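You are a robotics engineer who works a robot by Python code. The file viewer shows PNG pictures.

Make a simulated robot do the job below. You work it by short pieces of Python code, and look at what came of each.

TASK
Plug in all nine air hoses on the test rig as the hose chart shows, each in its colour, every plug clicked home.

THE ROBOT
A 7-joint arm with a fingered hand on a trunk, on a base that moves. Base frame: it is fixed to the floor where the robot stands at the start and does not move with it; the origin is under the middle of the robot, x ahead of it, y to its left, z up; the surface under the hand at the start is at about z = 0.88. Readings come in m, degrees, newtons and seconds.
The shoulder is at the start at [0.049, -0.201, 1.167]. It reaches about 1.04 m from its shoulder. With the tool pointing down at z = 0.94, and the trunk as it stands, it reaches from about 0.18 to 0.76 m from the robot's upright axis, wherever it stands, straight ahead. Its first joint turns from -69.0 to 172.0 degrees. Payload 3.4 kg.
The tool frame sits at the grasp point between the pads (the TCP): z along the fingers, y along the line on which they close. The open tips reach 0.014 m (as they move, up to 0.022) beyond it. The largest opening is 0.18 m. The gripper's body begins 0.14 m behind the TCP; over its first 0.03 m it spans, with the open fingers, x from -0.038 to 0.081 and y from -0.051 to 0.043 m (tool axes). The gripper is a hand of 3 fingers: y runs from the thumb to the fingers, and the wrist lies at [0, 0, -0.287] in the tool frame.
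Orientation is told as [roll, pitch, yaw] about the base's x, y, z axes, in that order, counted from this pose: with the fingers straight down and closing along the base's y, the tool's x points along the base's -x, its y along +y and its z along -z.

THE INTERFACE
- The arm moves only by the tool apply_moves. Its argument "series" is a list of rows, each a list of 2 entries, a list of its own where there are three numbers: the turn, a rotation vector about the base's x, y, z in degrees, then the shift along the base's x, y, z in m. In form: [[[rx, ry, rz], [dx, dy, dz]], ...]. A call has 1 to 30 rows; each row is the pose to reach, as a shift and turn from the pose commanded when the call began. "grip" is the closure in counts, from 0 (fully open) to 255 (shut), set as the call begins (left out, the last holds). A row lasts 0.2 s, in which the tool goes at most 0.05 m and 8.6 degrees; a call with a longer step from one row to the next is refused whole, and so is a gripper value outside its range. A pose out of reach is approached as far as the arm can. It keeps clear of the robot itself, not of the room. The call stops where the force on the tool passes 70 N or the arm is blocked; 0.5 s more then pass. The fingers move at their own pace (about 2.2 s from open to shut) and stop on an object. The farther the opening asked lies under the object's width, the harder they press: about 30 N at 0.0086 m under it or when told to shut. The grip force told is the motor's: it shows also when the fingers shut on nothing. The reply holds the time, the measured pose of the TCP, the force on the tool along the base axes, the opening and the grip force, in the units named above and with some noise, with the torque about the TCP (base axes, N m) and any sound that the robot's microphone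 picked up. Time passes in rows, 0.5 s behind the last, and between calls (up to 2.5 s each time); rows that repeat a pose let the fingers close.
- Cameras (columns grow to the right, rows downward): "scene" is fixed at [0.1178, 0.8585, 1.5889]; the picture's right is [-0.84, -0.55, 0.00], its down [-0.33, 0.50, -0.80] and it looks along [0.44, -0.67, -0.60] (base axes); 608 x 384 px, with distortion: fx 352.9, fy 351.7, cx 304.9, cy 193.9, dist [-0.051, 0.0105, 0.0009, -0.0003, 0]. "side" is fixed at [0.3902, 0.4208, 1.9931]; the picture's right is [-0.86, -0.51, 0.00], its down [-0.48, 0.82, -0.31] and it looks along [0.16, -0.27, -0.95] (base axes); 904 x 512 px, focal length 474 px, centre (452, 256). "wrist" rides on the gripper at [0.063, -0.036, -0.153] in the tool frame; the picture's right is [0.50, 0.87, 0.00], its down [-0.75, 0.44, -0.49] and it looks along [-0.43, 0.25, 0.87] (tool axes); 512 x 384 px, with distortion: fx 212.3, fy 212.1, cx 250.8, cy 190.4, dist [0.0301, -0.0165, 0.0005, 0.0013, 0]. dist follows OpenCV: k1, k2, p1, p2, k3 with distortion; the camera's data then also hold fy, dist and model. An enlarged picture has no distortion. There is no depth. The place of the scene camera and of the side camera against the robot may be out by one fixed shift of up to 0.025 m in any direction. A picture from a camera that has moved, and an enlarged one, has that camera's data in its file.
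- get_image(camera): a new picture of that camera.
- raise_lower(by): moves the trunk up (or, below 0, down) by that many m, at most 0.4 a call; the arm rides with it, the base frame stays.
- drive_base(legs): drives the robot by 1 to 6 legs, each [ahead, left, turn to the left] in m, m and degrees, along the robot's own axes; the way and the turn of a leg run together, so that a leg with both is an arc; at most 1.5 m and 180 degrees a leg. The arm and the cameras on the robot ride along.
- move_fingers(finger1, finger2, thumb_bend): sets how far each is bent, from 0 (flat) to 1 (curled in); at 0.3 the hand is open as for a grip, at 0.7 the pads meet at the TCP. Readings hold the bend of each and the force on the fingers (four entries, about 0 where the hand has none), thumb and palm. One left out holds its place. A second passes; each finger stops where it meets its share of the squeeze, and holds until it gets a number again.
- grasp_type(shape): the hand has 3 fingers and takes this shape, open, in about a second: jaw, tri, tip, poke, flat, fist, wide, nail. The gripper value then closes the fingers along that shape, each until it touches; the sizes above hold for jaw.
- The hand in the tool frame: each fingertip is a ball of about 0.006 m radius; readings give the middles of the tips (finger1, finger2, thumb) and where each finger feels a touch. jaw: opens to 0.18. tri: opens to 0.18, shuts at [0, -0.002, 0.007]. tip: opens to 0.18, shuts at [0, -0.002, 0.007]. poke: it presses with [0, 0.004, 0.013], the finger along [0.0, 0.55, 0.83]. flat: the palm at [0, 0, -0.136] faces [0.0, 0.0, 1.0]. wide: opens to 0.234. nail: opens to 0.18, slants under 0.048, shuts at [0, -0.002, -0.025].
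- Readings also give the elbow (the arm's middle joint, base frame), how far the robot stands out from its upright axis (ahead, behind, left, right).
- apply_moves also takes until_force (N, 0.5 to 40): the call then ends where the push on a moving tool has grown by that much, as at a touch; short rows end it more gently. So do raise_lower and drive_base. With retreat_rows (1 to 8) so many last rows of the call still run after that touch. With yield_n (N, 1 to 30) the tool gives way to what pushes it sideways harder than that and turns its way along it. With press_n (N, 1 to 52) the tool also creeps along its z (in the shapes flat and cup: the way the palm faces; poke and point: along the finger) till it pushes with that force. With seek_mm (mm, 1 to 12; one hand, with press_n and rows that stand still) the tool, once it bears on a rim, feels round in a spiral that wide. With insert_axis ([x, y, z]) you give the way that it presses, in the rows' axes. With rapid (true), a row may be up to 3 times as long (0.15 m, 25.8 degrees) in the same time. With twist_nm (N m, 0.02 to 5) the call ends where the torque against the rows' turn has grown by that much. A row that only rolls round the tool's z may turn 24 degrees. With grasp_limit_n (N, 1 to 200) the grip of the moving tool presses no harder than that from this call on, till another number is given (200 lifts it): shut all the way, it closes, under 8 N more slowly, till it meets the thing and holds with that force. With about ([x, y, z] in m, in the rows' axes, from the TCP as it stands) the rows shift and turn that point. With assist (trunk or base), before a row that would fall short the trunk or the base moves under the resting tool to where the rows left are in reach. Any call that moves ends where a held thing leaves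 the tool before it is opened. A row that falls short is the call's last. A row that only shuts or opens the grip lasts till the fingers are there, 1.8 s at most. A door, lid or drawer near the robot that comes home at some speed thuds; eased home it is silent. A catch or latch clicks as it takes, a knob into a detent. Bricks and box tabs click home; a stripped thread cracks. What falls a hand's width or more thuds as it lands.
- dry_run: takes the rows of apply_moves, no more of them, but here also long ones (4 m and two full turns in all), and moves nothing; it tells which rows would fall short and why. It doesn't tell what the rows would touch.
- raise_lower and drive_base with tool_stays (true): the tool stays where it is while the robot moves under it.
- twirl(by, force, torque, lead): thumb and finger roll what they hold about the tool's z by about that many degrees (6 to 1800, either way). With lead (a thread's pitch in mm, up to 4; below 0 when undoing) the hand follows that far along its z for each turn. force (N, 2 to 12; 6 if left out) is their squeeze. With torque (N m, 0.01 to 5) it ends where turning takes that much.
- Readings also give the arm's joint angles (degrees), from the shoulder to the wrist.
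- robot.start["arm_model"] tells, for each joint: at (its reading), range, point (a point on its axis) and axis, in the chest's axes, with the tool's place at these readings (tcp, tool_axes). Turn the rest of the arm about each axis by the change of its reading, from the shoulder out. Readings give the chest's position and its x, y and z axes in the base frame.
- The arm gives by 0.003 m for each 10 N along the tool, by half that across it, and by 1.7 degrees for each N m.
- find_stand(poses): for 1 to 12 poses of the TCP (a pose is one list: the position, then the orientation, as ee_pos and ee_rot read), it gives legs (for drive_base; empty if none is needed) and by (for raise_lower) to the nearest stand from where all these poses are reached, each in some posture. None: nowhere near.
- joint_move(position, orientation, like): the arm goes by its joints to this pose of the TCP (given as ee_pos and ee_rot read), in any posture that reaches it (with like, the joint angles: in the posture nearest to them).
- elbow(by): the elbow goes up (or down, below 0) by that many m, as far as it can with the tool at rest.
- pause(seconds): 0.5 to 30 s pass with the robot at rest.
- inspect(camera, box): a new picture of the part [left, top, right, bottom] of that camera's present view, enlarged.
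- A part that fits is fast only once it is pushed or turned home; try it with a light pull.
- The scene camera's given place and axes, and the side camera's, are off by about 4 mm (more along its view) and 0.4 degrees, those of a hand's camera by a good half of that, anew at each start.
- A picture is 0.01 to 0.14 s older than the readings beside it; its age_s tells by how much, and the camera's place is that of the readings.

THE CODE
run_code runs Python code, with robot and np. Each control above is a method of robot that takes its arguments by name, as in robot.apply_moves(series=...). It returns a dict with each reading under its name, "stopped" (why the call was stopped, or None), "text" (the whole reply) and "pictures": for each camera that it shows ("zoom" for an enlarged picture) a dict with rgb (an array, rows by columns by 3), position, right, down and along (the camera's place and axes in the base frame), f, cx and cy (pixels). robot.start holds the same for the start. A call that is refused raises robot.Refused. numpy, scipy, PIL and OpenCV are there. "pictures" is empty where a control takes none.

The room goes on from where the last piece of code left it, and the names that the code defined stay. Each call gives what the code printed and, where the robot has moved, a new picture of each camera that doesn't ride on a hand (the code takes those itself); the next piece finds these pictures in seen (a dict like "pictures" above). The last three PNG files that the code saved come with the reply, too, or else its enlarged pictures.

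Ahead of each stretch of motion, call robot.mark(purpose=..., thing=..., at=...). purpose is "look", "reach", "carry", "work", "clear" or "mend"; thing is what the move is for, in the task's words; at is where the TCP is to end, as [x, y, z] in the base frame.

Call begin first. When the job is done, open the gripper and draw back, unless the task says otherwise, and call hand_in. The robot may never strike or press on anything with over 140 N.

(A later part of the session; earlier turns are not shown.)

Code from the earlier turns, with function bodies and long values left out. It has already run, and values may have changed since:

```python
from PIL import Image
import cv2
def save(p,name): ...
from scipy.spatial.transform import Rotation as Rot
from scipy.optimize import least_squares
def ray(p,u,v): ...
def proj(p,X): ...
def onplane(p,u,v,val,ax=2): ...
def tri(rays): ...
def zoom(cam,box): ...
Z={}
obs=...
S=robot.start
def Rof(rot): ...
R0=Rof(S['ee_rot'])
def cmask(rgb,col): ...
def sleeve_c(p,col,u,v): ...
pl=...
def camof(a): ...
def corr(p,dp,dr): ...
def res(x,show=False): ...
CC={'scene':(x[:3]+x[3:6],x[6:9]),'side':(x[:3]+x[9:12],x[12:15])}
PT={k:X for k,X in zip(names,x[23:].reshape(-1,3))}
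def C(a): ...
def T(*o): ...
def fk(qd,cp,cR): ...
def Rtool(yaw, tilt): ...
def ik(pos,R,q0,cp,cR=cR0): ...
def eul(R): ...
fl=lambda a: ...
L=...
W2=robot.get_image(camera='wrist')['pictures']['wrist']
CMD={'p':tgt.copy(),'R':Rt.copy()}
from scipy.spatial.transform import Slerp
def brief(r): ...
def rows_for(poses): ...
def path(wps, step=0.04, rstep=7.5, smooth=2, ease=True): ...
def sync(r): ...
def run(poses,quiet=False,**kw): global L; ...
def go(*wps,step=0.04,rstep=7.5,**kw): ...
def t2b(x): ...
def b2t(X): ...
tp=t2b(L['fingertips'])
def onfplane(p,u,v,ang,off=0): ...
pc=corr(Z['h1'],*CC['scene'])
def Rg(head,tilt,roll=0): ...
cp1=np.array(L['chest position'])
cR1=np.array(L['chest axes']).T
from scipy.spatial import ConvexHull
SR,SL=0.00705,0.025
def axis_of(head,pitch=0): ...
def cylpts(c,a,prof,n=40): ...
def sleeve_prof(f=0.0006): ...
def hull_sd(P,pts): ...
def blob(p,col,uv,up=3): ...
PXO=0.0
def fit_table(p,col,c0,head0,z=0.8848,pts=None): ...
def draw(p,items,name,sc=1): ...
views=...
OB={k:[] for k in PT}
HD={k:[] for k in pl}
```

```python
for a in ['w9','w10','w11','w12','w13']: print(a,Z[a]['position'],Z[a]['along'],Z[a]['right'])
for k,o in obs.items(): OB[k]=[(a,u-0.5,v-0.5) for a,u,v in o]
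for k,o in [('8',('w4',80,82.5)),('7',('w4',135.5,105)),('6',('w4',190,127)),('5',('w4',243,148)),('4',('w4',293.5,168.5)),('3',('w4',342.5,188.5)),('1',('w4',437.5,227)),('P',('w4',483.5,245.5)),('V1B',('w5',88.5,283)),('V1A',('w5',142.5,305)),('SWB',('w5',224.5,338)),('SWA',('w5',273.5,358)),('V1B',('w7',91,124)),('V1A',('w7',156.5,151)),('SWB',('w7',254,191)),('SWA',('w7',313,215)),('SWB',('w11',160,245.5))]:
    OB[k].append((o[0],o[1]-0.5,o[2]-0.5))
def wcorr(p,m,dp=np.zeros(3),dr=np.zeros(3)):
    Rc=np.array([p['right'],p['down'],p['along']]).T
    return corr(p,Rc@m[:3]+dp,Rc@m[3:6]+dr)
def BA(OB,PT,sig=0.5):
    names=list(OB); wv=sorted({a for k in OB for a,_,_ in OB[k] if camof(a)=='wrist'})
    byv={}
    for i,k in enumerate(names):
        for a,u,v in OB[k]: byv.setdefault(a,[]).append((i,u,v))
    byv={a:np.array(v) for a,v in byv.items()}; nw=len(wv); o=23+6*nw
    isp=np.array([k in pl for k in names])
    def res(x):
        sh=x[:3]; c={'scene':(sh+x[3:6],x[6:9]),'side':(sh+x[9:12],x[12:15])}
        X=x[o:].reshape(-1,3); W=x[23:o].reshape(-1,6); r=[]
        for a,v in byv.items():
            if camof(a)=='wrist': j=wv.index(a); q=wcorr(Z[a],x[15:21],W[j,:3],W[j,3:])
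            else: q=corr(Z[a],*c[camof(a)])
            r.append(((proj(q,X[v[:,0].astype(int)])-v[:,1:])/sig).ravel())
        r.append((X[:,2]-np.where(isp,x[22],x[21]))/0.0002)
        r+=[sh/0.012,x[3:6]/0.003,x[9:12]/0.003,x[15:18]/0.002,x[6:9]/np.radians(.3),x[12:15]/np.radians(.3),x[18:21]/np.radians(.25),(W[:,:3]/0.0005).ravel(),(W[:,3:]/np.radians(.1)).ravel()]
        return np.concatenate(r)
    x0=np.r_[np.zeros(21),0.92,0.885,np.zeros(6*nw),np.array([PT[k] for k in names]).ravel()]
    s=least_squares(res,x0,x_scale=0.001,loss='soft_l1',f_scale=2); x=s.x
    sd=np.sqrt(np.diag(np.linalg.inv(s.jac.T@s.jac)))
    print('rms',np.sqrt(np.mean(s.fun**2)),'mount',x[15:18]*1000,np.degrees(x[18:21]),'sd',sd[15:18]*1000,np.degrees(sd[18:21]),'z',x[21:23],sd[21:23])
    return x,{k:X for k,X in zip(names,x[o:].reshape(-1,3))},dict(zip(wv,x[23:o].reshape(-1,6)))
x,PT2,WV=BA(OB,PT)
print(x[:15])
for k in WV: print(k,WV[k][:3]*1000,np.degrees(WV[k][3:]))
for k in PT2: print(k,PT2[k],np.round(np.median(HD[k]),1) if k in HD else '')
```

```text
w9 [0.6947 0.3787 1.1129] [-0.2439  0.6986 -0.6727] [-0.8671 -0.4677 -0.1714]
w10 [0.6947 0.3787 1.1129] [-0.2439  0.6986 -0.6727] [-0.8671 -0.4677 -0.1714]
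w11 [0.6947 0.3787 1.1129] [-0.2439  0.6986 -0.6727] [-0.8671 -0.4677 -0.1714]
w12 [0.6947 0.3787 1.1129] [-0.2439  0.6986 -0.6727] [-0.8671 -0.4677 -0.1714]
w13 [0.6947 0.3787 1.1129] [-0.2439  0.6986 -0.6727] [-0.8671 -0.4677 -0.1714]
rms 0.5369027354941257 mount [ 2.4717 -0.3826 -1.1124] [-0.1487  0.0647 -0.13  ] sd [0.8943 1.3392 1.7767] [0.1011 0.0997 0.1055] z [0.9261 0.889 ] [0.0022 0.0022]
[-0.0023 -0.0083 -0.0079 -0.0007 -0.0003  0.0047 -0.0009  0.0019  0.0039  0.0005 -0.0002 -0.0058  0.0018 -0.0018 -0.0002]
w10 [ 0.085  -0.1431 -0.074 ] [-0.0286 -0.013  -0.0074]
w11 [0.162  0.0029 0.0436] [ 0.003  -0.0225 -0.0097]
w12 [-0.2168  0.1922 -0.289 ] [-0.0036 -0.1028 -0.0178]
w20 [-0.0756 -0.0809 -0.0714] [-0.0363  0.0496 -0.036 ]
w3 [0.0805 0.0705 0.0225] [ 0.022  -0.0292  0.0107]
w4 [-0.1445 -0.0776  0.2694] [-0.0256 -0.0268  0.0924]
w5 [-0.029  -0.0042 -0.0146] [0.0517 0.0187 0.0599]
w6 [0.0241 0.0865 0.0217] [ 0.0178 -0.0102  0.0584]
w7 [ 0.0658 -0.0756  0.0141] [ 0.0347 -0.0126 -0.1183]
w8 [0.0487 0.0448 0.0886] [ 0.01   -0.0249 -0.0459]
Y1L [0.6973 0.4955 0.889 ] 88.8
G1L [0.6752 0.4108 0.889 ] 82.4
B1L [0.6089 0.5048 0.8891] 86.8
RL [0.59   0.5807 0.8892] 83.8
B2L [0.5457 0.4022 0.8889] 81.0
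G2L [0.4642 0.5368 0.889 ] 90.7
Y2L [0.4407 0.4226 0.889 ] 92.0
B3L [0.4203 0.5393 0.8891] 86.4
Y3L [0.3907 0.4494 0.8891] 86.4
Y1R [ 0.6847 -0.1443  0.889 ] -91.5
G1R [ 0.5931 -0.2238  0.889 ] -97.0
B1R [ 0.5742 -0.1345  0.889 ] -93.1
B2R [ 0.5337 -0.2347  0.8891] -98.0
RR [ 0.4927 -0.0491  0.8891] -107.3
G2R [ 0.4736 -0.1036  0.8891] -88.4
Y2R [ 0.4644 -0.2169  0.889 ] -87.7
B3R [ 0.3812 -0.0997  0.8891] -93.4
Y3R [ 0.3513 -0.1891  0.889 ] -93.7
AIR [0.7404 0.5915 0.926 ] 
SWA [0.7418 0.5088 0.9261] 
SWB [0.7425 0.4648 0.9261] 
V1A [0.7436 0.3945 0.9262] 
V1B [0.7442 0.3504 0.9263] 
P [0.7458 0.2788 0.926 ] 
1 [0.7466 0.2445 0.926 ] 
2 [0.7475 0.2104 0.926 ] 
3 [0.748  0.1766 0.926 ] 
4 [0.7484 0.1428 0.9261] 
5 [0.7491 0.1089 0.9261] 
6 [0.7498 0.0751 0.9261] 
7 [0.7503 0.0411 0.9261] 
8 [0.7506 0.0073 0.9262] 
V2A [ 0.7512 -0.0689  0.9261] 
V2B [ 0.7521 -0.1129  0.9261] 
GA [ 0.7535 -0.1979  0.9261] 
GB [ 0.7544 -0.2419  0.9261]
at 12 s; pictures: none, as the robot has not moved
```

```python
def drawballs(p,cs,name,r=0.006,sc=2):
    im=cv2.resize(np.asarray(p['rgb']).astype(np.uint8),None,fx=sc,fy=sc,interpolation=cv2.INTER_CUBIC)
    im=np.clip(im.astype(float)*1.7,0,255).astype(np.uint8)
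    for c in cs:
        a=c-np.array(p['position']); a/=np.linalg.norm(a)
        P=(proj(p,cylpts(c,a,[(0,r)],n=36))+0.5)*sc-0.5
        for u in P: 
            if np.all(abs(u)<3000): cv2.circle(im,(int(round(u[0])),int(round(u[1]))),1,(255,0,255),-1)
    Image.fromarray(im).save(name)
r=robot.inspect(camera='wrist',box=[208,135,293,199]); Z['w14']=r['pictures']['zoom']; print(r['text'],[k for k in r])
def tool_from_cam(p):
    Rc=np.array([p['right'],p['down'],p['along']]).T
    R=Rc@RcT.T; return np.array(p['position'])-R@pcT,R
w0=S['pictures']['wrist']; RcT=R0.T@np.array([w0['right'],w0['down'],w0['along']]).T; pcT=R0.T@(np.array(w0['position'])-np.array(S['ee_pos'])); print(RcT,pcT)
pp,RR=tool_from_cam(Z['w14']); print(pp,eul(RR))
tp=pp+np.array(L['fingertips'])@RR.T
drawballs(Z['w14'],tp,'a.png'); print(proj(Z['w14'],tp))
pp0,RR0=tool_from_cam(Z['w1']); tp0=pp0+np.array(S['fingertips'])@RR0.T
drawballs(Z['w2'],tp0,'b.png'); drawballs(Z['w1'],tp0,'c.png')
```

```text
6.00 times; it has an f, cx and cy of its own ['stopped', 'text', '6.00 times; it has an f, cx and cy of its own', 'pictures']
[[ 0.4996 -0.7525 -0.4291]
 [ 0.8662  0.436   0.2441]
 [ 0.0034 -0.4937  0.8697]] [ 0.0643 -0.0368 -0.1525]
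[0.658  0.4909 0.9912] [  0.0721 -19.7895  89.8906]
[[389.5543 168.6145]
 [252.8761 354.1464]
 [122.4453 156.6719]]
at 12 s; pictures: a.png, b.png, c.png
```

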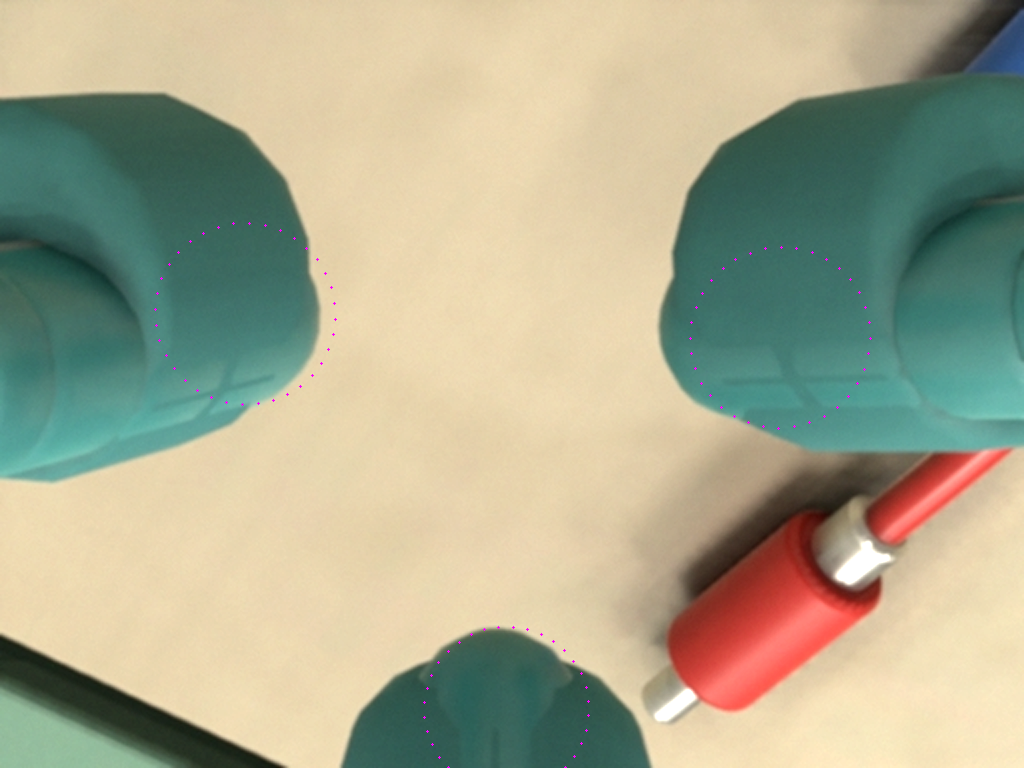

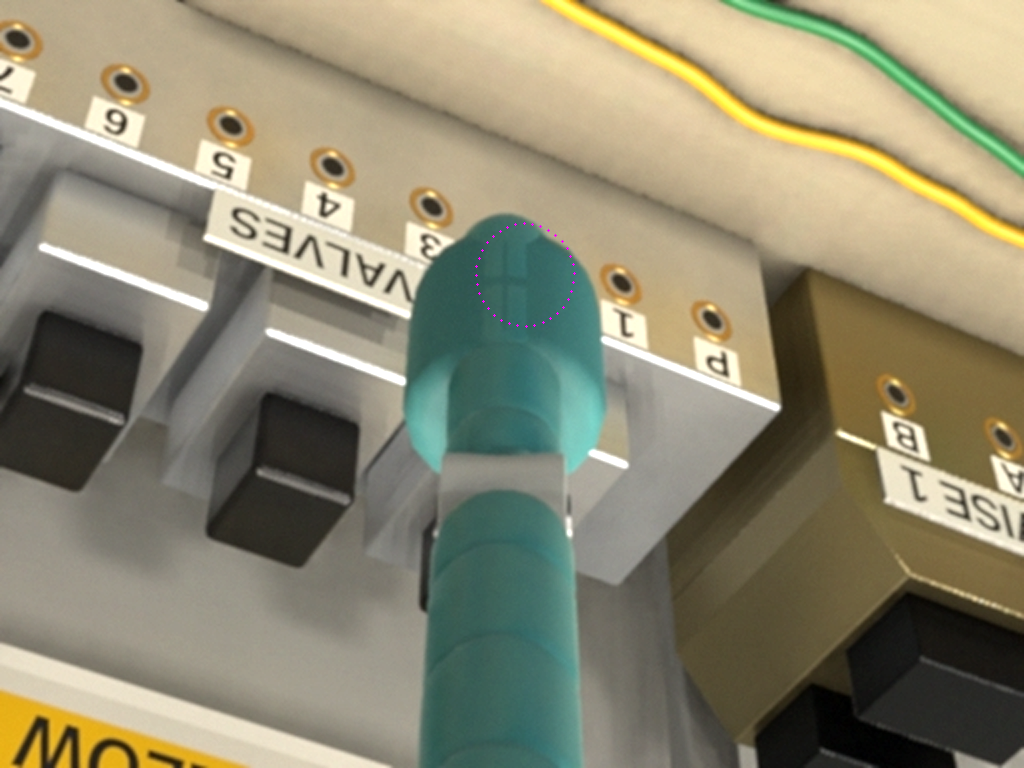

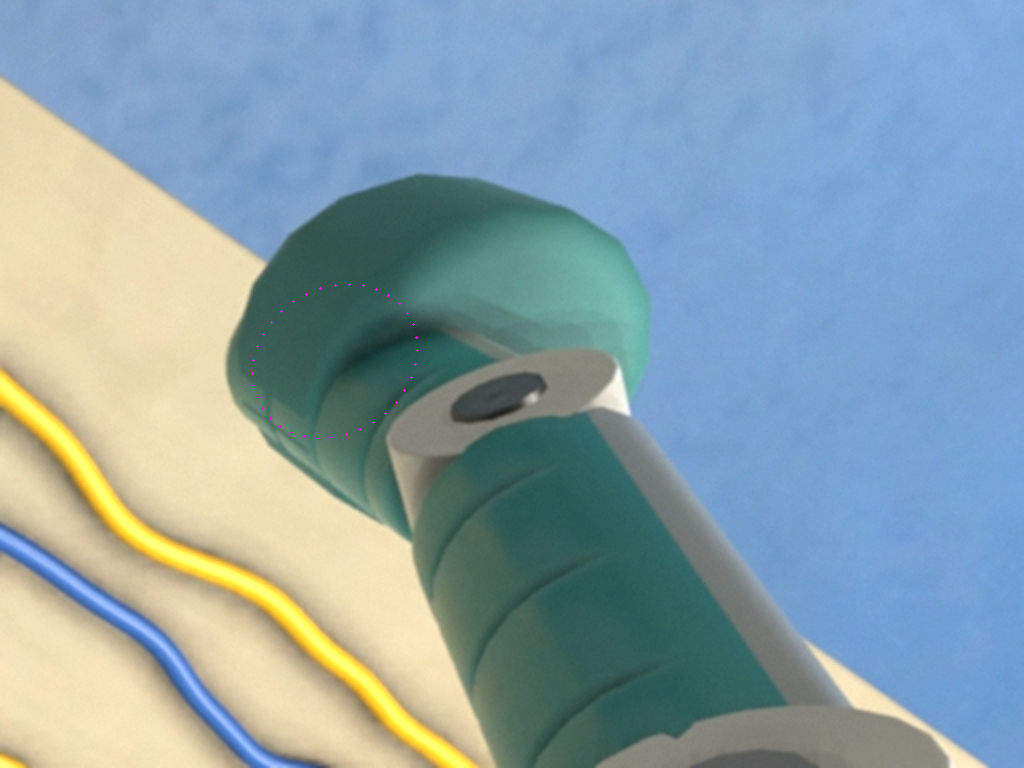

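```python
ca=np.radians(29.55); er=np.array([np.cos(np.radians(-30)),np.sin(np.radians(-30)),0])
RcT=np.array([[0.5,np.sqrt(.75),0],-er*np.cos(ca)-np.array([0,0,1])*np.sin(ca),-er*np.sin(ca)+np.array([0,0,1])*np.cos(ca)]).T
pcT=er*0.0727+[0,0,-0.153]; print(RcT,pcT)
for a,rd in (('w1',S),('w14',L)):
    pp,RR=tool_from_cam(Z[a]); print(pp,eul(RR),rd['ee_pos'],rd['ee_rot'])
def intool(p):
    q=dict(p); q['position']=pcT.copy(); q['right'],q['down'],q['along']=RcT.T; return q
TIPOBS=[(intool(Z['w14']),np.array(L['fingertips'][i]),np.array(uv)/2-0.25) for i,uv in ((2,(230,313)),(0,(749,328)),(1,(496,709)))]
TIPOBS+=[(intool(Z['w2']),np.array(S['fingertips'][1]),np.array((507,265))/2-0.25)]
def BA(OB,PT,sig=0.5,zs=None,quiet=False):
    names=[k for k in OB if len(OB[k])>1]
    key=lambda a:tuple(np.round(Z[a]['position'],4))
    wv=sorted({key(a) for k in names for a,_,_ in OB[k] if camof(a)=='wrist'})
    byv={}
    for i,k in enumerate(names):
        for a,u,v in OB[k]: byv.setdefault(a,[]).append((i,u,v))
    byv={a:np.array(v) for a,v in byv.items()}; nw=len(wv); o=23+6*nw
    isp=np.array([k not in obs for k in names])
    def res(x):
        sh=x[:3]; c={'scene':(sh+x[3:6],x[6:9]),'side':(sh+x[9:12],x[12:15])}
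        X=x[o:].reshape(-1,3); W=x[23:o].reshape(-1,6); r=[]
        for a,v in byv.items():
            if camof(a)=='wrist': j=wv.index(key(a)); q=wcorr(Z[a],x[15:21],W[j,:3],W[j,3:])
            else: q=corr(Z[a],*c[camof(a)])
            r.append(((proj(q,X[v[:,0].astype(int)])-v[:,1:])/sig).ravel())
        for p,t,uv in TIPOBS: r.append((proj(wcorr(p,x[15:21]),t)-uv)/(p['f']*0.0006/0.17))
        r.append((X[:,2]-np.where(isp,x[22],x[21]))/0.0002)
        if zs: r.append([(x[22]-zs)/0.0006])
        r+=[sh/0.012,x[3:6]/0.003,x[9:12]/0.003,x[15:18]/0.002,x[6:9]/np.radians(.3),x[12:15]/np.radians(.3),x[18:21]/np.radians(.25),(W[:,:3]/0.0007).ravel(),(W[:,3:]/np.radians(.12)).ravel()]
        return np.concatenate(r)
    x0=np.r_[np.zeros(21),0.925,0.888,np.zeros(6*nw),np.array([PT[k] for k in names]).ravel()]
    s=least_squares(res,x0,x_scale=0.001,loss='soft_l1',f_scale=2); x=s.x
    sd=np.sqrt(np.diag(np.linalg.inv(s.jac.T@s.jac)))
    print('rms',np.sqrt(np.mean(s.fun**2)),'mount',x[15:18]*1000,np.degrees(x[18:21]),'sd',sd[15:18]*1000,np.degrees(sd[18:21]),'z',x[21:23],sd[21:23])
    return x,{k:X for k,X in zip(names,x[o:].reshape(-1,3))},dict(zip(wv,x[23:o].reshape(-1,6)))
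x,PT2,WV=BA(OB,PT)
for k in WV: print(k,WV[k][:3]*1000,np.degrees(WV[k][3:]))
for k in ['Y1L','Y1R','AIR','SWA','P','4','8','GB']: print(k,PT2[k])
```

```text
[[ 0.5    -0.7534 -0.4271]
 [ 0.866   0.435   0.2466]
 [ 0.     -0.4932  0.8699]] [ 0.063  -0.0363 -0.153 ]
[0.445  0.0287 1.1811] [ 0.0469  0.074  -0.0236] [0.446, 0.0296, 1.1816] [0.2, 0.2, 0.0]
[0.6588 0.4901 0.9905] [ -0.0726 -19.9155  89.8658] [0.6601, 0.49, 0.9902] [0.0, -20.1, 89.9]
rms 0.5755381683422186 mount [ 1.1323 -1.1498 -1.2099] [-0.0972  0.056  -0.0303] sd [0.4796 0.4865 1.0622] [0.1031 0.1019 0.1142] z [0.925  0.8878] [0.0013 0.0013]
(np.float64(0.3822), np.float64(-0.0077), np.float64(1.3342)) [-0.0059 -0.1131  0.4662] [ 0.0243 -0.0823  0.1318]
(np.float64(0.391), np.float64(0.3727), np.float64(1.3351)) [0.4154 0.3509 0.1463] [ 0.1289 -0.0988 -0.0736]
(np.float64(0.5957), np.float64(0.3584), np.float64(1.2034)) [-0.1491 -0.1776 -0.0982] [-0.0534  0.0644 -0.035 ]
(np.float64(0.6947), np.float64(0.3787), np.float64(1.1129)) [-0.2437 -0.027  -0.497 ] [-0.0888 -0.1438 -0.0123]
Y1L [0.699  0.4954 0.8877]
Y1R [ 0.6855 -0.1463  0.8878]
AIR [0.7421 0.5915 0.9249]
SWA [0.7435 0.5086 0.9251]
P [0.7472 0.2781 0.925 ]
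4 [0.7496 0.1416 0.925 ]
8 [0.7517 0.0058 0.9251]
GB [ 0.7553 -0.2441  0.9251]
at 12 s; pictures: none, as the robot has not moved
```

```python
PT=PT2; MNT=x[15:21].copy(); CC={'scene':(x[:3]+x[3:6],x[6:9]),'side':(x[:3]+x[9:12],x[12:15])}
ZP=x[22]
def C(a,cam=None):
    p=Z[a] if isinstance(a,str) else a
    c=cam or (camof(a) if isinstance(a,str) else 'wrist')
    return corr(p,*CC[c]) if c in CC else wcorr(p,MNT)
print('scene tips',proj(C('sc_f'),t2b(L['fingertips'])))
for off in (0.005,0.008):
    print(off,'scene K1,K2',onfplane(C('sc_f'),405,165,30,off),onfplane(C('sc_f'),365,256,30,off),'base',onfplane(C('sc_f'),365,42,30,0))
    print(off,'wrist K1 f1',onfplane(C('w12'),136,271,30,-off),'K2',onfplane(C('w12'),5,219,30,-off),'thumb K1',onfplane(C('w13'),143,158,-90,off),'K2',onfplane(C('w13'),383,150,-90,0))
```

```text
scene tips [[301.3403 304.6117]
 [244.1939 327.8854]
 [229.4733 290.743 ]]
0.005 scene K1,K2 [ 0.0611 -0.0689] [ 0.0468 -0.0202] base [ 0.0361 -0.1313]
0.005 wrist K1 f1 [ 0.0605 -0.0705] K2 [ 0.0469 -0.0225] thumb K1 [ 0.0629 -0.0696] K2 [ 0.0356 -0.025 ]
0.008 scene K1,K2 [ 0.0601 -0.0704] [ 0.0458 -0.0219] base [ 0.0361 -0.1313]
0.008 wrist K1 f1 [ 0.0593 -0.0748] K2 [ 0.0465 -0.0294] thumb K1 [ 0.0615 -0.0738] K2 [ 0.0356 -0.025 ]
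at 12 s; pictures: none, as the robot has not moved
```

```python
TILT=50
def PP(r=0.015): return er*r/2+np.array([0,0,0.007])
def pose(pinch,head,tilt=None,roll=0):
    R=Rg(head,TILT if tilt is None else tilt,roll); return (np.asarray(pinch,float)-R@PP(),R)
def wcam(box=None,true=False):
    p=robot.get_image(camera='wrist')['pictures']['wrist'] if box is None else zoom('wrist',box)
    return p
def boxat(p,X,w=86):
    u,v=proj(p,X); h=w*0.75
    u=np.clip(u,w/2,512-w/2);v=np.clip(v,h/2,384-h/2)
    return [u-w/2,v-h/2,u+w/2,v+h/2]
h=88.8; c=PT['Y1L']; g=c-axis_of(h)*0.007
ps=path([pose(g+[-0.012,-0.02,0.05],h-15)],step=0.02,rstep=6)
print(robot.dry_run(series=rows_for(ps))['text'])
r=run(ps); print(r['elbow'])
W=wcam(); save(W,'a.png')
Z['w21']=wcam(boxat(C(W),c)); 
cc,hh,e,gg=fit_table(C('w21'),'Y',c,h,z=ZP); print(cc-c,hh,e,gg); draw(C('w21'),[(cc,axis_of(hh))],'b.png')
pp,RR=tool_from_cam(W); print(pp-CMD['p'],eul(RR),eul(CMD['R']))
Z['sc_h']=zoom('scene',[165,190,275,290]); save(Z['sc_h'],'c.png')
```

```text
every row is in reach
fingertips at the last pose, as now bent (base frame): [[0.669, 0.471, 0.935], [0.692, 0.486, 0.959], [0.704, 0.461, 0.935]]
t: 14.8; ee_pos: [0.686, 0.468, 0.9485]; ee_rot: [30.5, -41.5, 32.1]; force: [0.1, 0.4, 1.0]; ft_torque: [0.02, 0.0, -0.02]; width: 0.0303; grasp_force: 0.1; bend: [0.64, 0.63, 0.63]; finger forces: [0.1, 0.0, 0.0, 0.0, 0.0, 0.0]; fingertips: [[0.0182, 0.0097, 0.0069], [-0.0181, 0.0093, 0.0074], [-0.0002, -0.0217, 0.007]]; joint angles: [87.4, 36.6, -82.3, 102.5, 92.8, -45.0, -71.8]
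   >> joints allow a turn about the tool's z of: [290.0, -100.0]
[0.386, -0.0215, 1.1252]
[ 0.0004 -0.0007  0.    ] 88.52584467566362 0.23240026403598346 1.2188271832329365
[ 0.0004  0.0009 -0.0011] [ 30.3569 -41.5255  32.2438] [ 30.7897 -41.5608  31.8699]
at 15 s; pictures: scene, side, a.png, b.png, c.png
```

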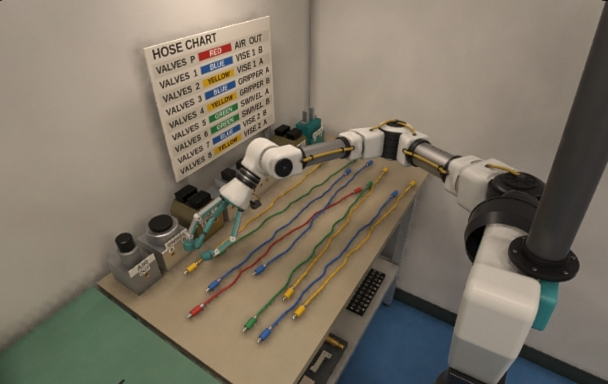

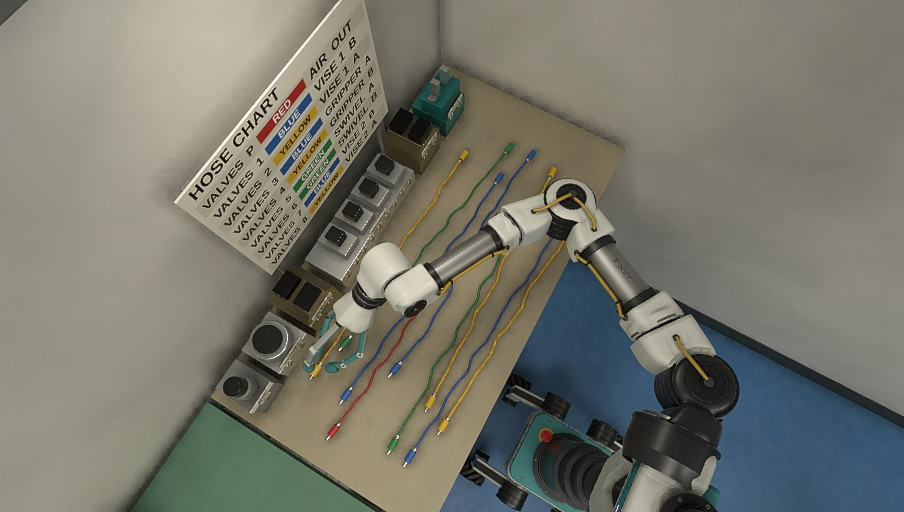

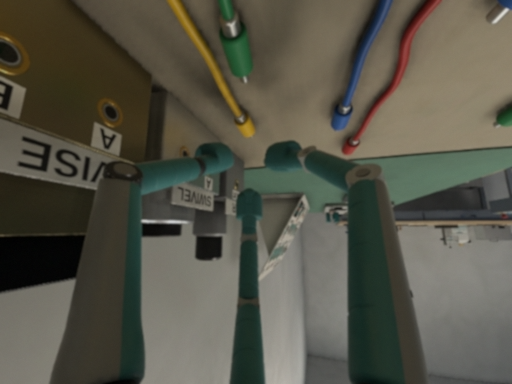

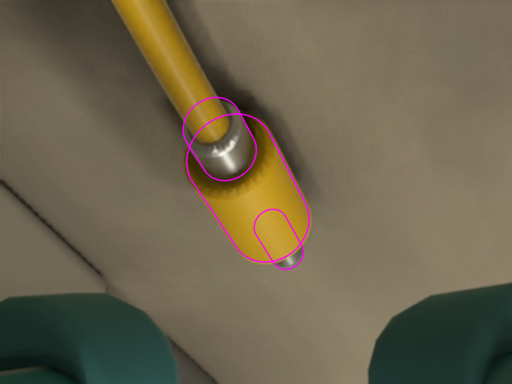

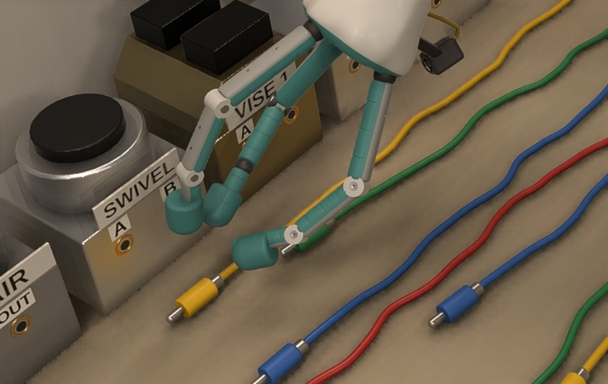

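```python
OB['Y1L'].append(('w21',*proj(C('w21'),cc)))
Z['w22']=wcam([0,20,140,125])
g=(c+cc)/2-axis_of(h)*0.007
ps=path([pose(g+[0,0,0.022],h-15),pose(g+[0,0,0.006],h-15)],step=0.008,ease=False)+path([pose(g+[0,0,0.006],h-15)])[:0]
ps+= [pose(g+[0,0,dz],h-15) for dz in (0.004,0.002,0.0005,-0.001,-0.0025)]
r=run(ps,until_force=2.5)
print('pinch',np.array(r['ee_pos'])+Rof(r['ee_rot'])@PP(),g, np.array(r['ee_pos'])+np.array(r['fingertips'])@Rof(r['ee_rot']).T)
Z['w23']=wcam([190,110,310,200]); save(Z['w23'],'a.png')
Z['sc_h']=zoom('scene',[165,225,245,290]); save(Z['sc_h'],'b.png')
Z['sd_h']=zoom('side',[280,320,380,395]); save(Z['sd_h'],'c.png')
```

```text
STOPPED stopped in row 12: the force on the tool changed by as much as was asked; the commanded pose now lies on the row's line, as far along as the tool got
t: 18.3; ee_pos: [0.6985, 0.4881, 0.9005]; ee_rot: [30.5, -41.7, 32.1]; force: [1.1, 1.0, 0.6]; ft_torque: [-0.01, -0.01, -0.03]; width: 0.0306; grasp_force: 0.1; bend: [0.64, 0.63, 0.63]; finger forces: [0.0, 0.0, 0.1, 0.0, 1.1, 0.0]; fingertips: [[0.0182, 0.0097, 0.0069], [-0.0181, 0.0093, 0.0074], [-0.0006, -0.0204, 0.0068]]; joint angles: [83.6, 32.8, -84.0, 97.7, 90.3, -41.9, -74.0]
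   >> touch: [-, -, [0.0037, -0.0234, 0.0139]] | joints allow a turn about the tool's z of: [250.0, -90.0] | stopped in row 12: the force on the tool changed by as much as was asked; the commanded pose now lies on the row's line, as far along as the tool got
pinch [0.6987 0.4886 0.8903] [0.699  0.488  0.8877] [[0.6813 0.4913 0.8876]
 [0.7046 0.5058 0.9113]
 [0.7155 0.4821 0.8888]]
at 18 s; pictures: scene, side, a.png, b.png, c.png
```

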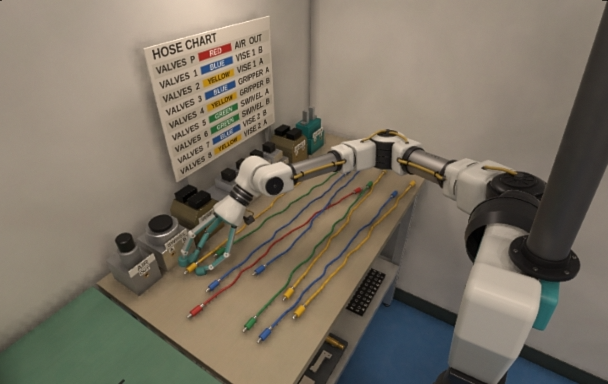

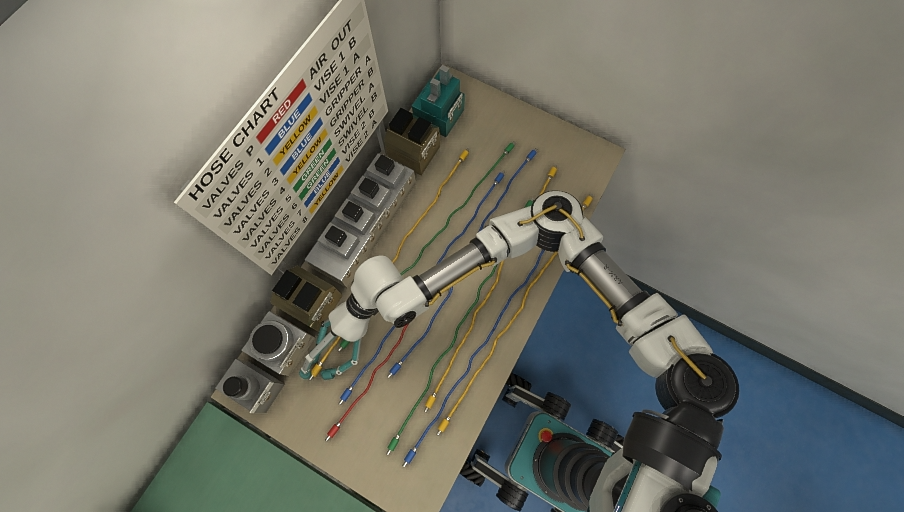

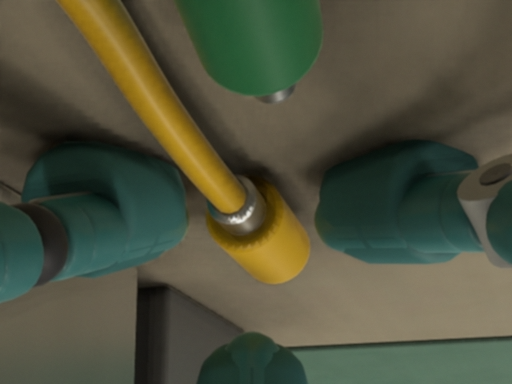

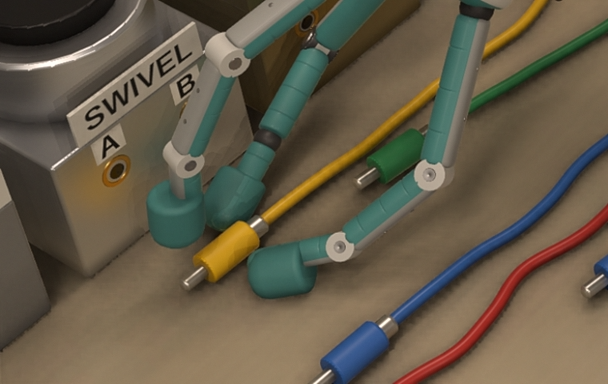

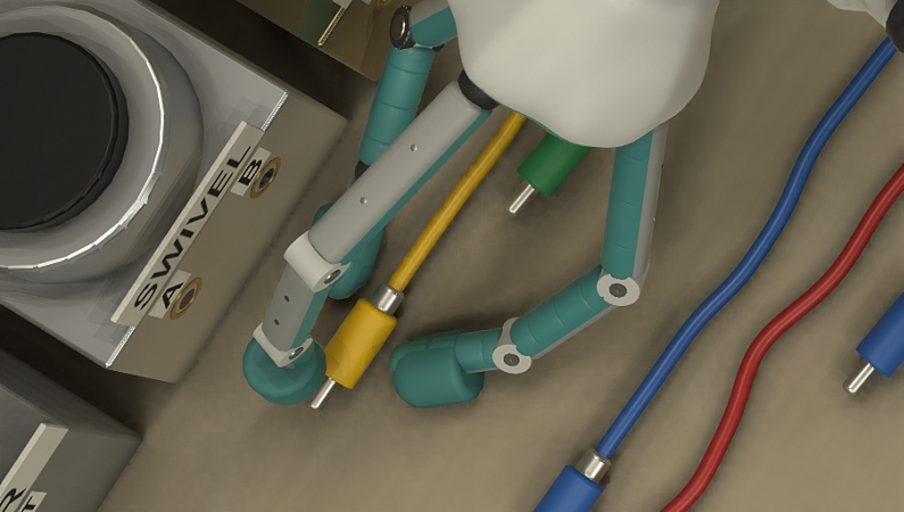

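```python
import re
def resync(r,ch,prev):
    m=re.search(r'row (\d+)',r['stopped'] or '')
    if m and "row's line" in r['stopped']:
        i=int(m.group(1))-1; pm=np.array(r['ee_pos']); pts=[prev]+list(ch); best=None
        for j in range(max(0,i-3),i+1):
            a,b=pts[j],pts[j+1]; d=b[0]-a[0]; t=np.clip((pm-a[0])@d/max(d@d,1e-12),0,1); q=a[0]+t*d
            e=np.linalg.norm(q-pm)
            if best is None or e<=best[0]: best=(e,q,Slerp([0,1],Rot.from_matrix([a[1],b[1]]))(t).as_matrix())
        CMD['p'],CMD['R']=best[1],best[2]
    else: sync(r)
def run(poses,quiet=False,**kw):
    global L
    for i in range(0,len(poses),30):
        ch=poses[i:i+30]; prev=(CMD['p'].copy(),CMD['R'].copy())
        r=robot.apply_moves(series=rows_for(ch),**kw); L=r
        if r['stopped']:
            resync(r,ch,prev); break
        CMD['p'],CMD['R']=ch[-1][0].copy(),ch[-1][1].copy()
    if not quiet: brief(r)
    return r
def pinch_cmd(): return CMD['p']+CMD['R']@PP()
def pinch_meas(r=None):
    r=r or L; return np.array(r['ee_pos'])+Rof(r['ee_rot'])@PP()
print(len(ps),[round((p+R@PP())[2],4) for p,R in ps])
resync(r,ps,ps[0]); print(pinch_cmd())
robot.mark(purpose='reach',thing='yellow hose plug',at=fl(CMD['p']))
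r=run([(CMD['p']+[0,0,-0.0015],CMD['R'])]); print(pinch_meas())
def fingers(**kw):
    global L
    L=robot.move_fingers(**kw); brief(L); return L
r=fingers(finger1=0.7,thumb_bend=0.7,finger2=0.675)
Z['w24']=wcam([208,125,294,190]); save(Z['w24'],'a.png')
Z['sc_h']=zoom('scene',[165,235,235,290]); save(Z['sc_h'],'b.png')
Z['sd_h']=zoom('side',[280,330,370,395]); save(Z['sd_h'],'c.png')
```

```text
12 [np.float64(0.932), np.float64(0.9262), np.float64(0.9204), np.float64(0.9147), np.float64(0.9084), np.float64(0.9012), np.float64(0.8937), np.float64(0.8917), np.float64(0.8897), np.float64(0.8882), np.float64(0.8867), np.float64(0.8852)]
[0.699  0.488  0.8903]
t: 18.7; ee_pos: [0.6982, 0.4879, 0.9006]; ee_rot: [30.5, -41.7, 32.1]; force: [0.7, 0.0, 2.2]; ft_torque: [-0.05, -0.06, 0.02]; width: 0.0312; grasp_force: 0.0; bend: [0.64, 0.63, 0.63]; finger forces: [0.0, 0.0, 0.1, 0.0, 2.4, 0.0]; fingertips: [[0.0182, 0.0097, 0.0069], [-0.0181, 0.0093, 0.0074], [-0.0006, -0.0204, 0.0068]]; joint angles: [83.6, 32.9, -84.0, 97.8, 90.3, -41.8, -73.9]
   >> touch: [-, -, [0.0042, -0.0228, 0.0144]] | joints allow a turn about the tool's z of: [250.0, -90.0]
[0.6984 0.4884 0.8904]
t: 19.9; ee_pos: [0.6983, 0.4873, 0.9008]; ee_rot: [30.5, -41.7, 32.1]; force: [-1.6, 0.4, 4.8]; ft_torque: [0.01, -0.05, -0.03]; width: 0.008; grasp_force: 12.5; bend: [0.71, 0.67, 0.68]; finger forces: [10.1, 0.0, 0.0, 0.0, 15.3, 0.0]; fingertips: [[-0.0007, 0.003, 0.0061], [-0.0119, 0.0076, 0.0073], [0.0005, -0.0187, 0.0111]]; joint angles: [83.6, 32.9, -83.9, 97.9, 90.3, -41.8, -74.0]
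   >> mean force: [-0.52, 0.07, 2.5] | touch: [[0.001, 0.0002, 0.0098], -, [0.0008, -0.0165, 0.0123]]
at 20 s; pictures: scene, side, a.png, b.png, c.png
```

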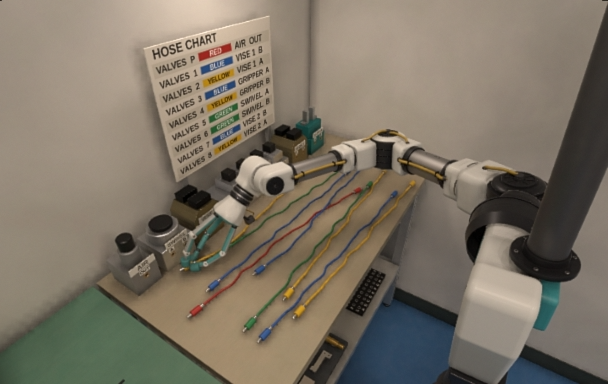

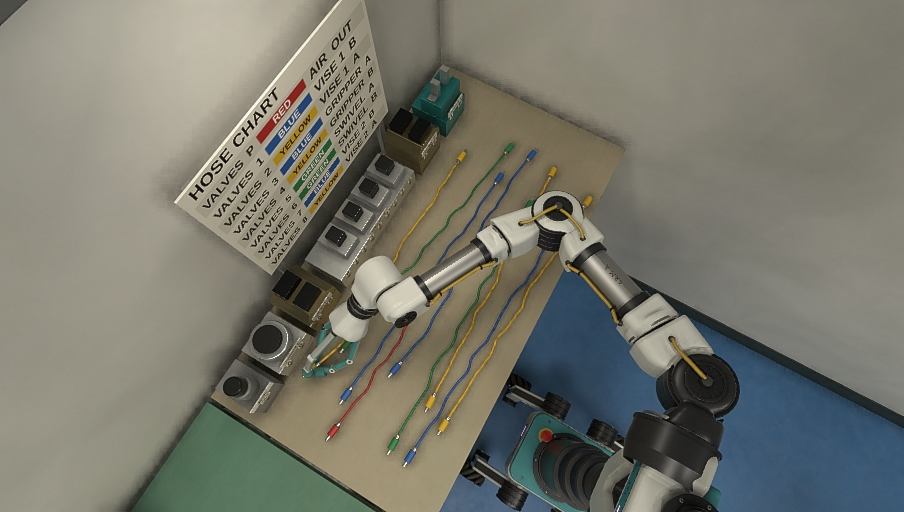

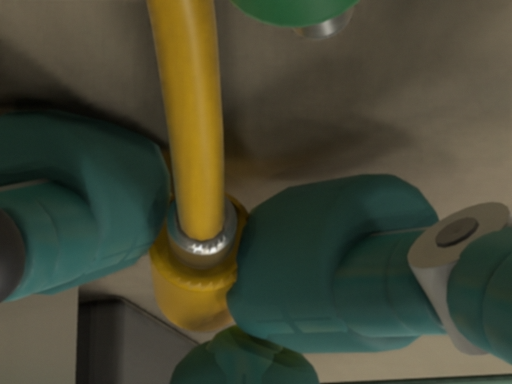

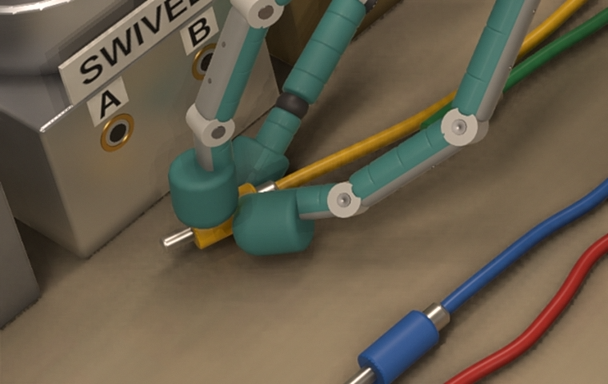

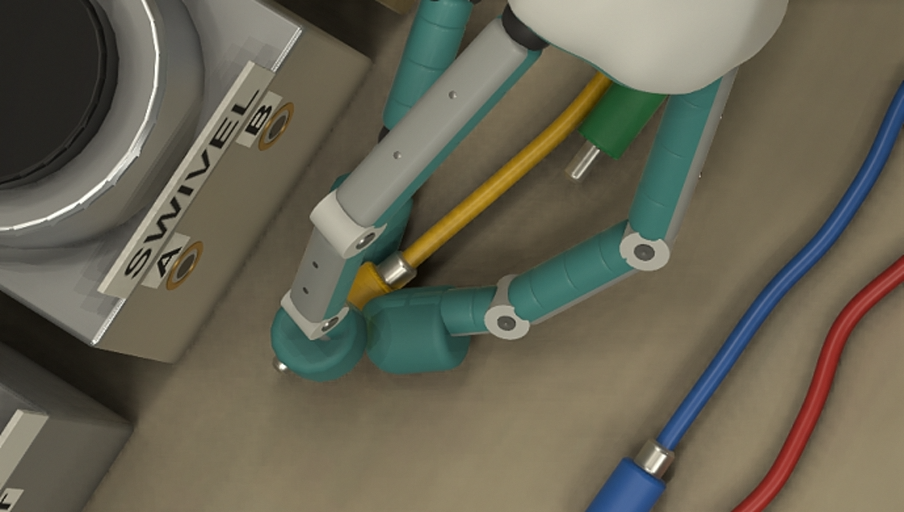

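```python
robot.mark(purpose='carry',thing='yellow hose plug to VALVES 4',at=[0.73,0.142,0.935])
r=go(pose(pinch_cmd()+[-0.002,0,0.012],h-15),pose(pinch_cmd()+[-0.03,-0.02,0.06],h-25),step=0.015)
Z['w25']=wcam([208,130,294,195]); save(Z['w25'],'a.png')
def fbox(cam,X,w):
    u,v=proj(C(S['pictures'][cam],cam),X); hh=w*(384/608 if cam=='scene' else 512/904)
    return [u-w/2,v-hh/2,u+w/2,v+hh/2]
Z['sc_h']=zoom('scene',fbox('scene',pinch_cmd(),60)); save(Z['sc_h'],'b.png')
Z['sd_h']=zoom('side',fbox('side',pinch_cmd(),100)); save(Z['sd_h'],'c.png')
```

```text
t: 22.0; ee_pos: [0.6691, 0.4662, 0.9583]; ee_rot: [30.8, -41.5, 21.9]; force: [0.7, 0.3, -0.7]; ft_torque: [-0.01, 0.0, 0.01]; width: 0.0086; grasp_force: 4.4; bend: [0.66, 0.67, 0.7]; finger forces: [4.6, 0.0, 0.1, 0.1, 4.2, 0.1]; fingertips: [[0.0136, 0.007, 0.0089], [-0.0119, 0.0076, 0.0073], [0.0, -0.0136, 0.0111]]; joint angles: [86.3, 39.6, -84.1, 113.1, 72.8, -43.8, -46.2]
   >> touch: [[0.0103, 0.0027, 0.0095], -, [0.0033, -0.0096, 0.0118]] | joints allow a turn about the tool's z of: [270.0, -130.0]
at 22 s; pictures: scene, side, a.png, b.png, c.png
```

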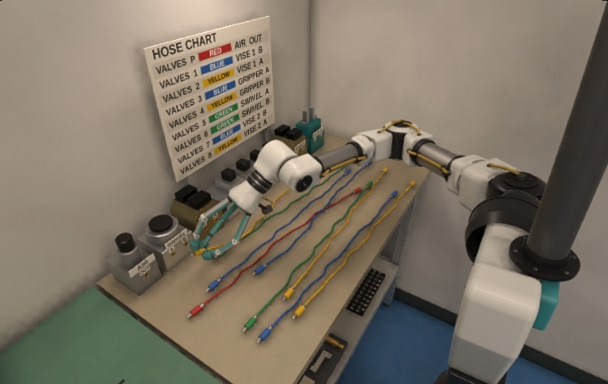

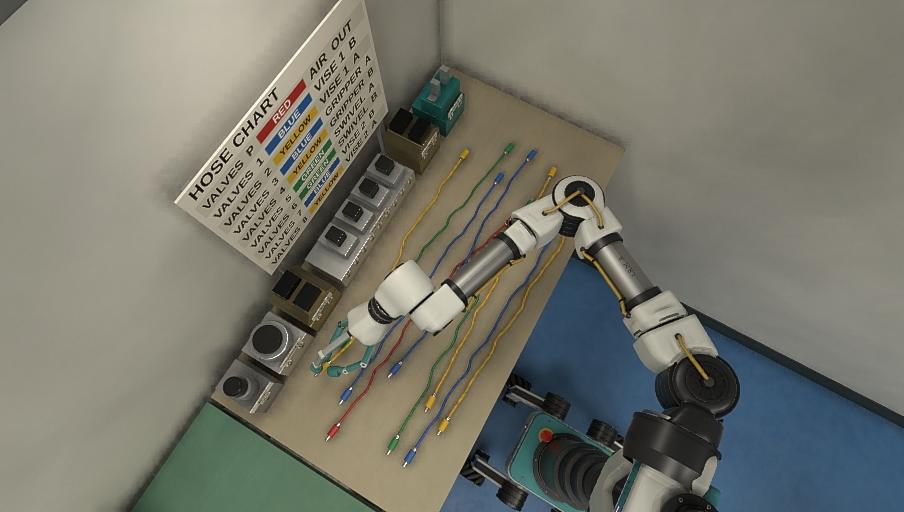

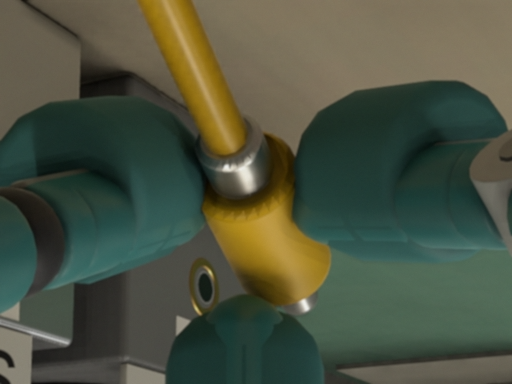

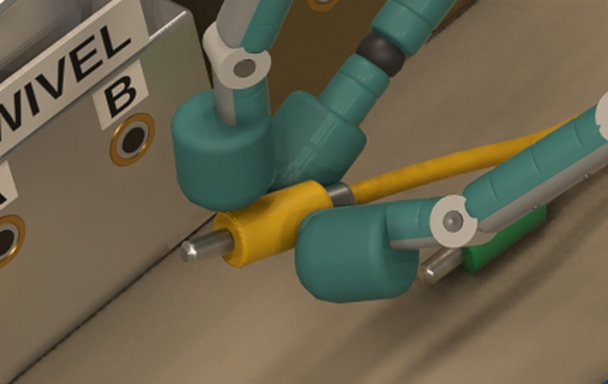

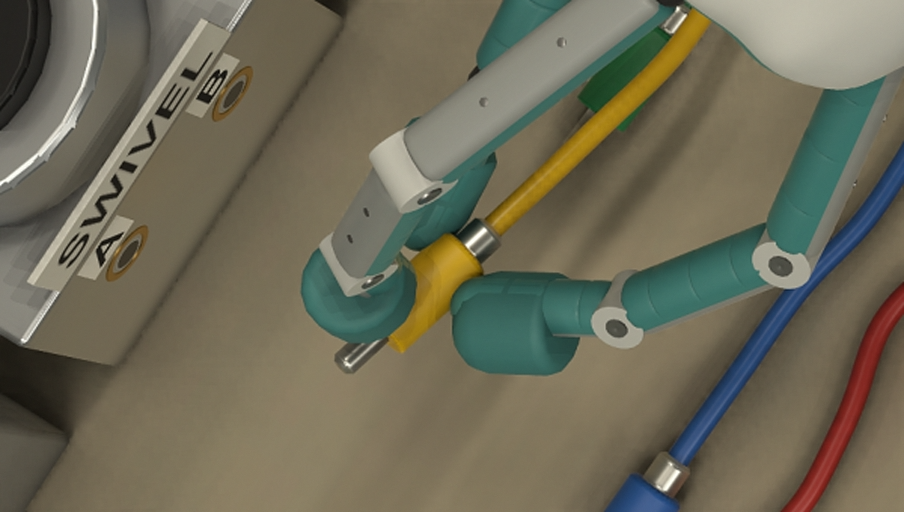

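```python
def tealmask(rgb):
    hsv=cv2.cvtColor(rgb,cv2.COLOR_RGB2HSV).astype(int); h,s,v=hsv[...,0],hsv[...,1],hsv[...,2]
    return ((h>=76)&(h<=98)&(s>60)).astype(np.uint8)
def freepts(p,col,c0):
    pts=blob(p,col,proj(p,c0)); rgb=np.asarray(p['rgb']).astype(np.uint8)
    t=cv2.morphologyEx(tealmask(cv2.GaussianBlur(rgb,(0,0),1)),cv2.MORPH_OPEN,np.ones((5,5),np.uint8))
    t=cv2.dilate(t,np.ones((11,11),np.uint8)); ij=np.round(pts).astype(int)
    H,Wd=t.shape; ok=(ij[:,0]>1)&(ij[:,0]<Wd-2)&(ij[:,1]>1)&(ij[:,1]<H-2)
    ij=np.clip(ij,0,[Wd-1,H-1]); return pts[ok&(t[ij[:,1],ij[:,0]]==0)]
GROW={'Y':1.0,'G':0.0,'B':-0.2,'R':0.5}
def fit_free(ps,col,c0,h0,p0=0,extra=[],names=None):
    # ps[0] is the master picture; the others may slide in the picture
    D=[freepts(p,col,c0) for p in ps]; sc=[p['f']/np.linalg.norm(c0-p['position'])/1000 for p in ps]
    def f(x,keep):
        c=x[:3];a=axis_of(x[3],x[4]);r=[];cp=cylpts(c,a,sleeve_prof(),n=60)
        for i,p in enumerate(ps):
            off=x[5+2*(i-1):7+2*(i-1)]*sc[i] if i else 0
            d=hull_sd(proj(p,cp)+off,D[i])-GROW[col]
            r.append(d if keep is None else d[keep[i]])
        if keep is None: return r
        for i,s_,uv in extra:
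            off=x[5+2*(i-1):7+2*(i-1)]*sc[i] if i else 0
            r.append((proj(ps[i],c+a*s_)+off-uv)*1.0)
        return np.concatenate(r+[x[5:]*1.0])
    x=np.r_[c0,h0,p0,np.zeros(2*len(ps)-2)]; xs=np.r_[[.001]*3,2,2,np.ones(2*len(ps)-2)]
    keep=[np.ones(len(d),bool) for d in D]
    for fs,th in ((4,6),(1.5,3),(0.8,2),(0.6,None)):
        s=least_squares(f,x,x_scale=xs,loss='cauchy',f_scale=fs,args=(keep,)); x=s.x
        if th: keep=[d>-th for d in f(x,None)]
    a=axis_of(x[3],x[4])
    if names:
        for i,(p,nm) in enumerate(zip(ps,names)):
            q=dict(p); off=x[5+2*(i-1):7+2*(i-1)]*sc[i] if i else np.zeros(2); q['cx']=p['cx']+off[0];q['cy']=p['cy']+off[1]
            draw(q,[(x[:3],a)],nm)
    return x[:3],x[3],x[4],np.round(x[5:],1),[int(k.sum()) for k in keep],round(float(np.median(abs(s.fun))),2)
def Gframe():
    # axes forward/left/up of the hand as it would stand unrolled
    return CMD['R']@Rg(0,TILT).T
res=fit_free([C('w25'),C('sc_h'),C('sd_h')],'Y',pinch_cmd()+axis_of(h-25)*0.008,80,5,names=['a.png','b.png','c.png']); print(res)
print('centre in hand',(res[0]-pinch_cmd())@Gframe()*1000,'skew',res[1]-(h-25))
print(fit_free([C('w25')],'Y',res[0],res[1],res[2]))
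r=fingers(finger1=0.76,thumb_bend=0.76)
```

```text
(array([0.68  , 0.5005, 0.9434]), np.float64(74.96406931327748), np.float64(0.25722950669383515), array([ 23.7, -13.9,  20.9, -15.7]), [157, 89, 108], 0.72)
centre in hand [33.925   4.4815 -5.3985] skew 11.16406931327748
(array([0.6815, 0.5031, 0.9419]), np.float64(79.07494258915048), np.float64(2.28846460928462), array([], dtype=float64), [165], 1.23)
t: 22.9; ee_pos: [0.6691, 0.4663, 0.9581]; ee_rot: [30.8, -41.5, 21.9]; force: [0.2, 0.3, -0.4]; ft_torque: [-0.02, -0.02, 0.0]; width: 0.0065; grasp_force: 13.0; bend: [0.66, 0.67, 0.7]; finger forces: [12.4, 1.4, 0.0, 0.0, 10.8, 0.1]; fingertips: [[0.0101, 0.0126, 0.0082], [-0.0109, 0.0059, 0.0078], [0.0, -0.0067, 0.0087]]; joint angles: [86.3, 39.6, -84.1, 113.1, 72.8, -43.8, -46.3]
   >> mean force: [0.03, 0.2, -0.43] | touch: [[0.0082, 0.0092, 0.0091], [-0.0086, 0.0087, 0.0151], [0.0019, -0.0037, 0.0088]]
at 23 s; pictures: scene, side, a.png, b.png, c.png
```

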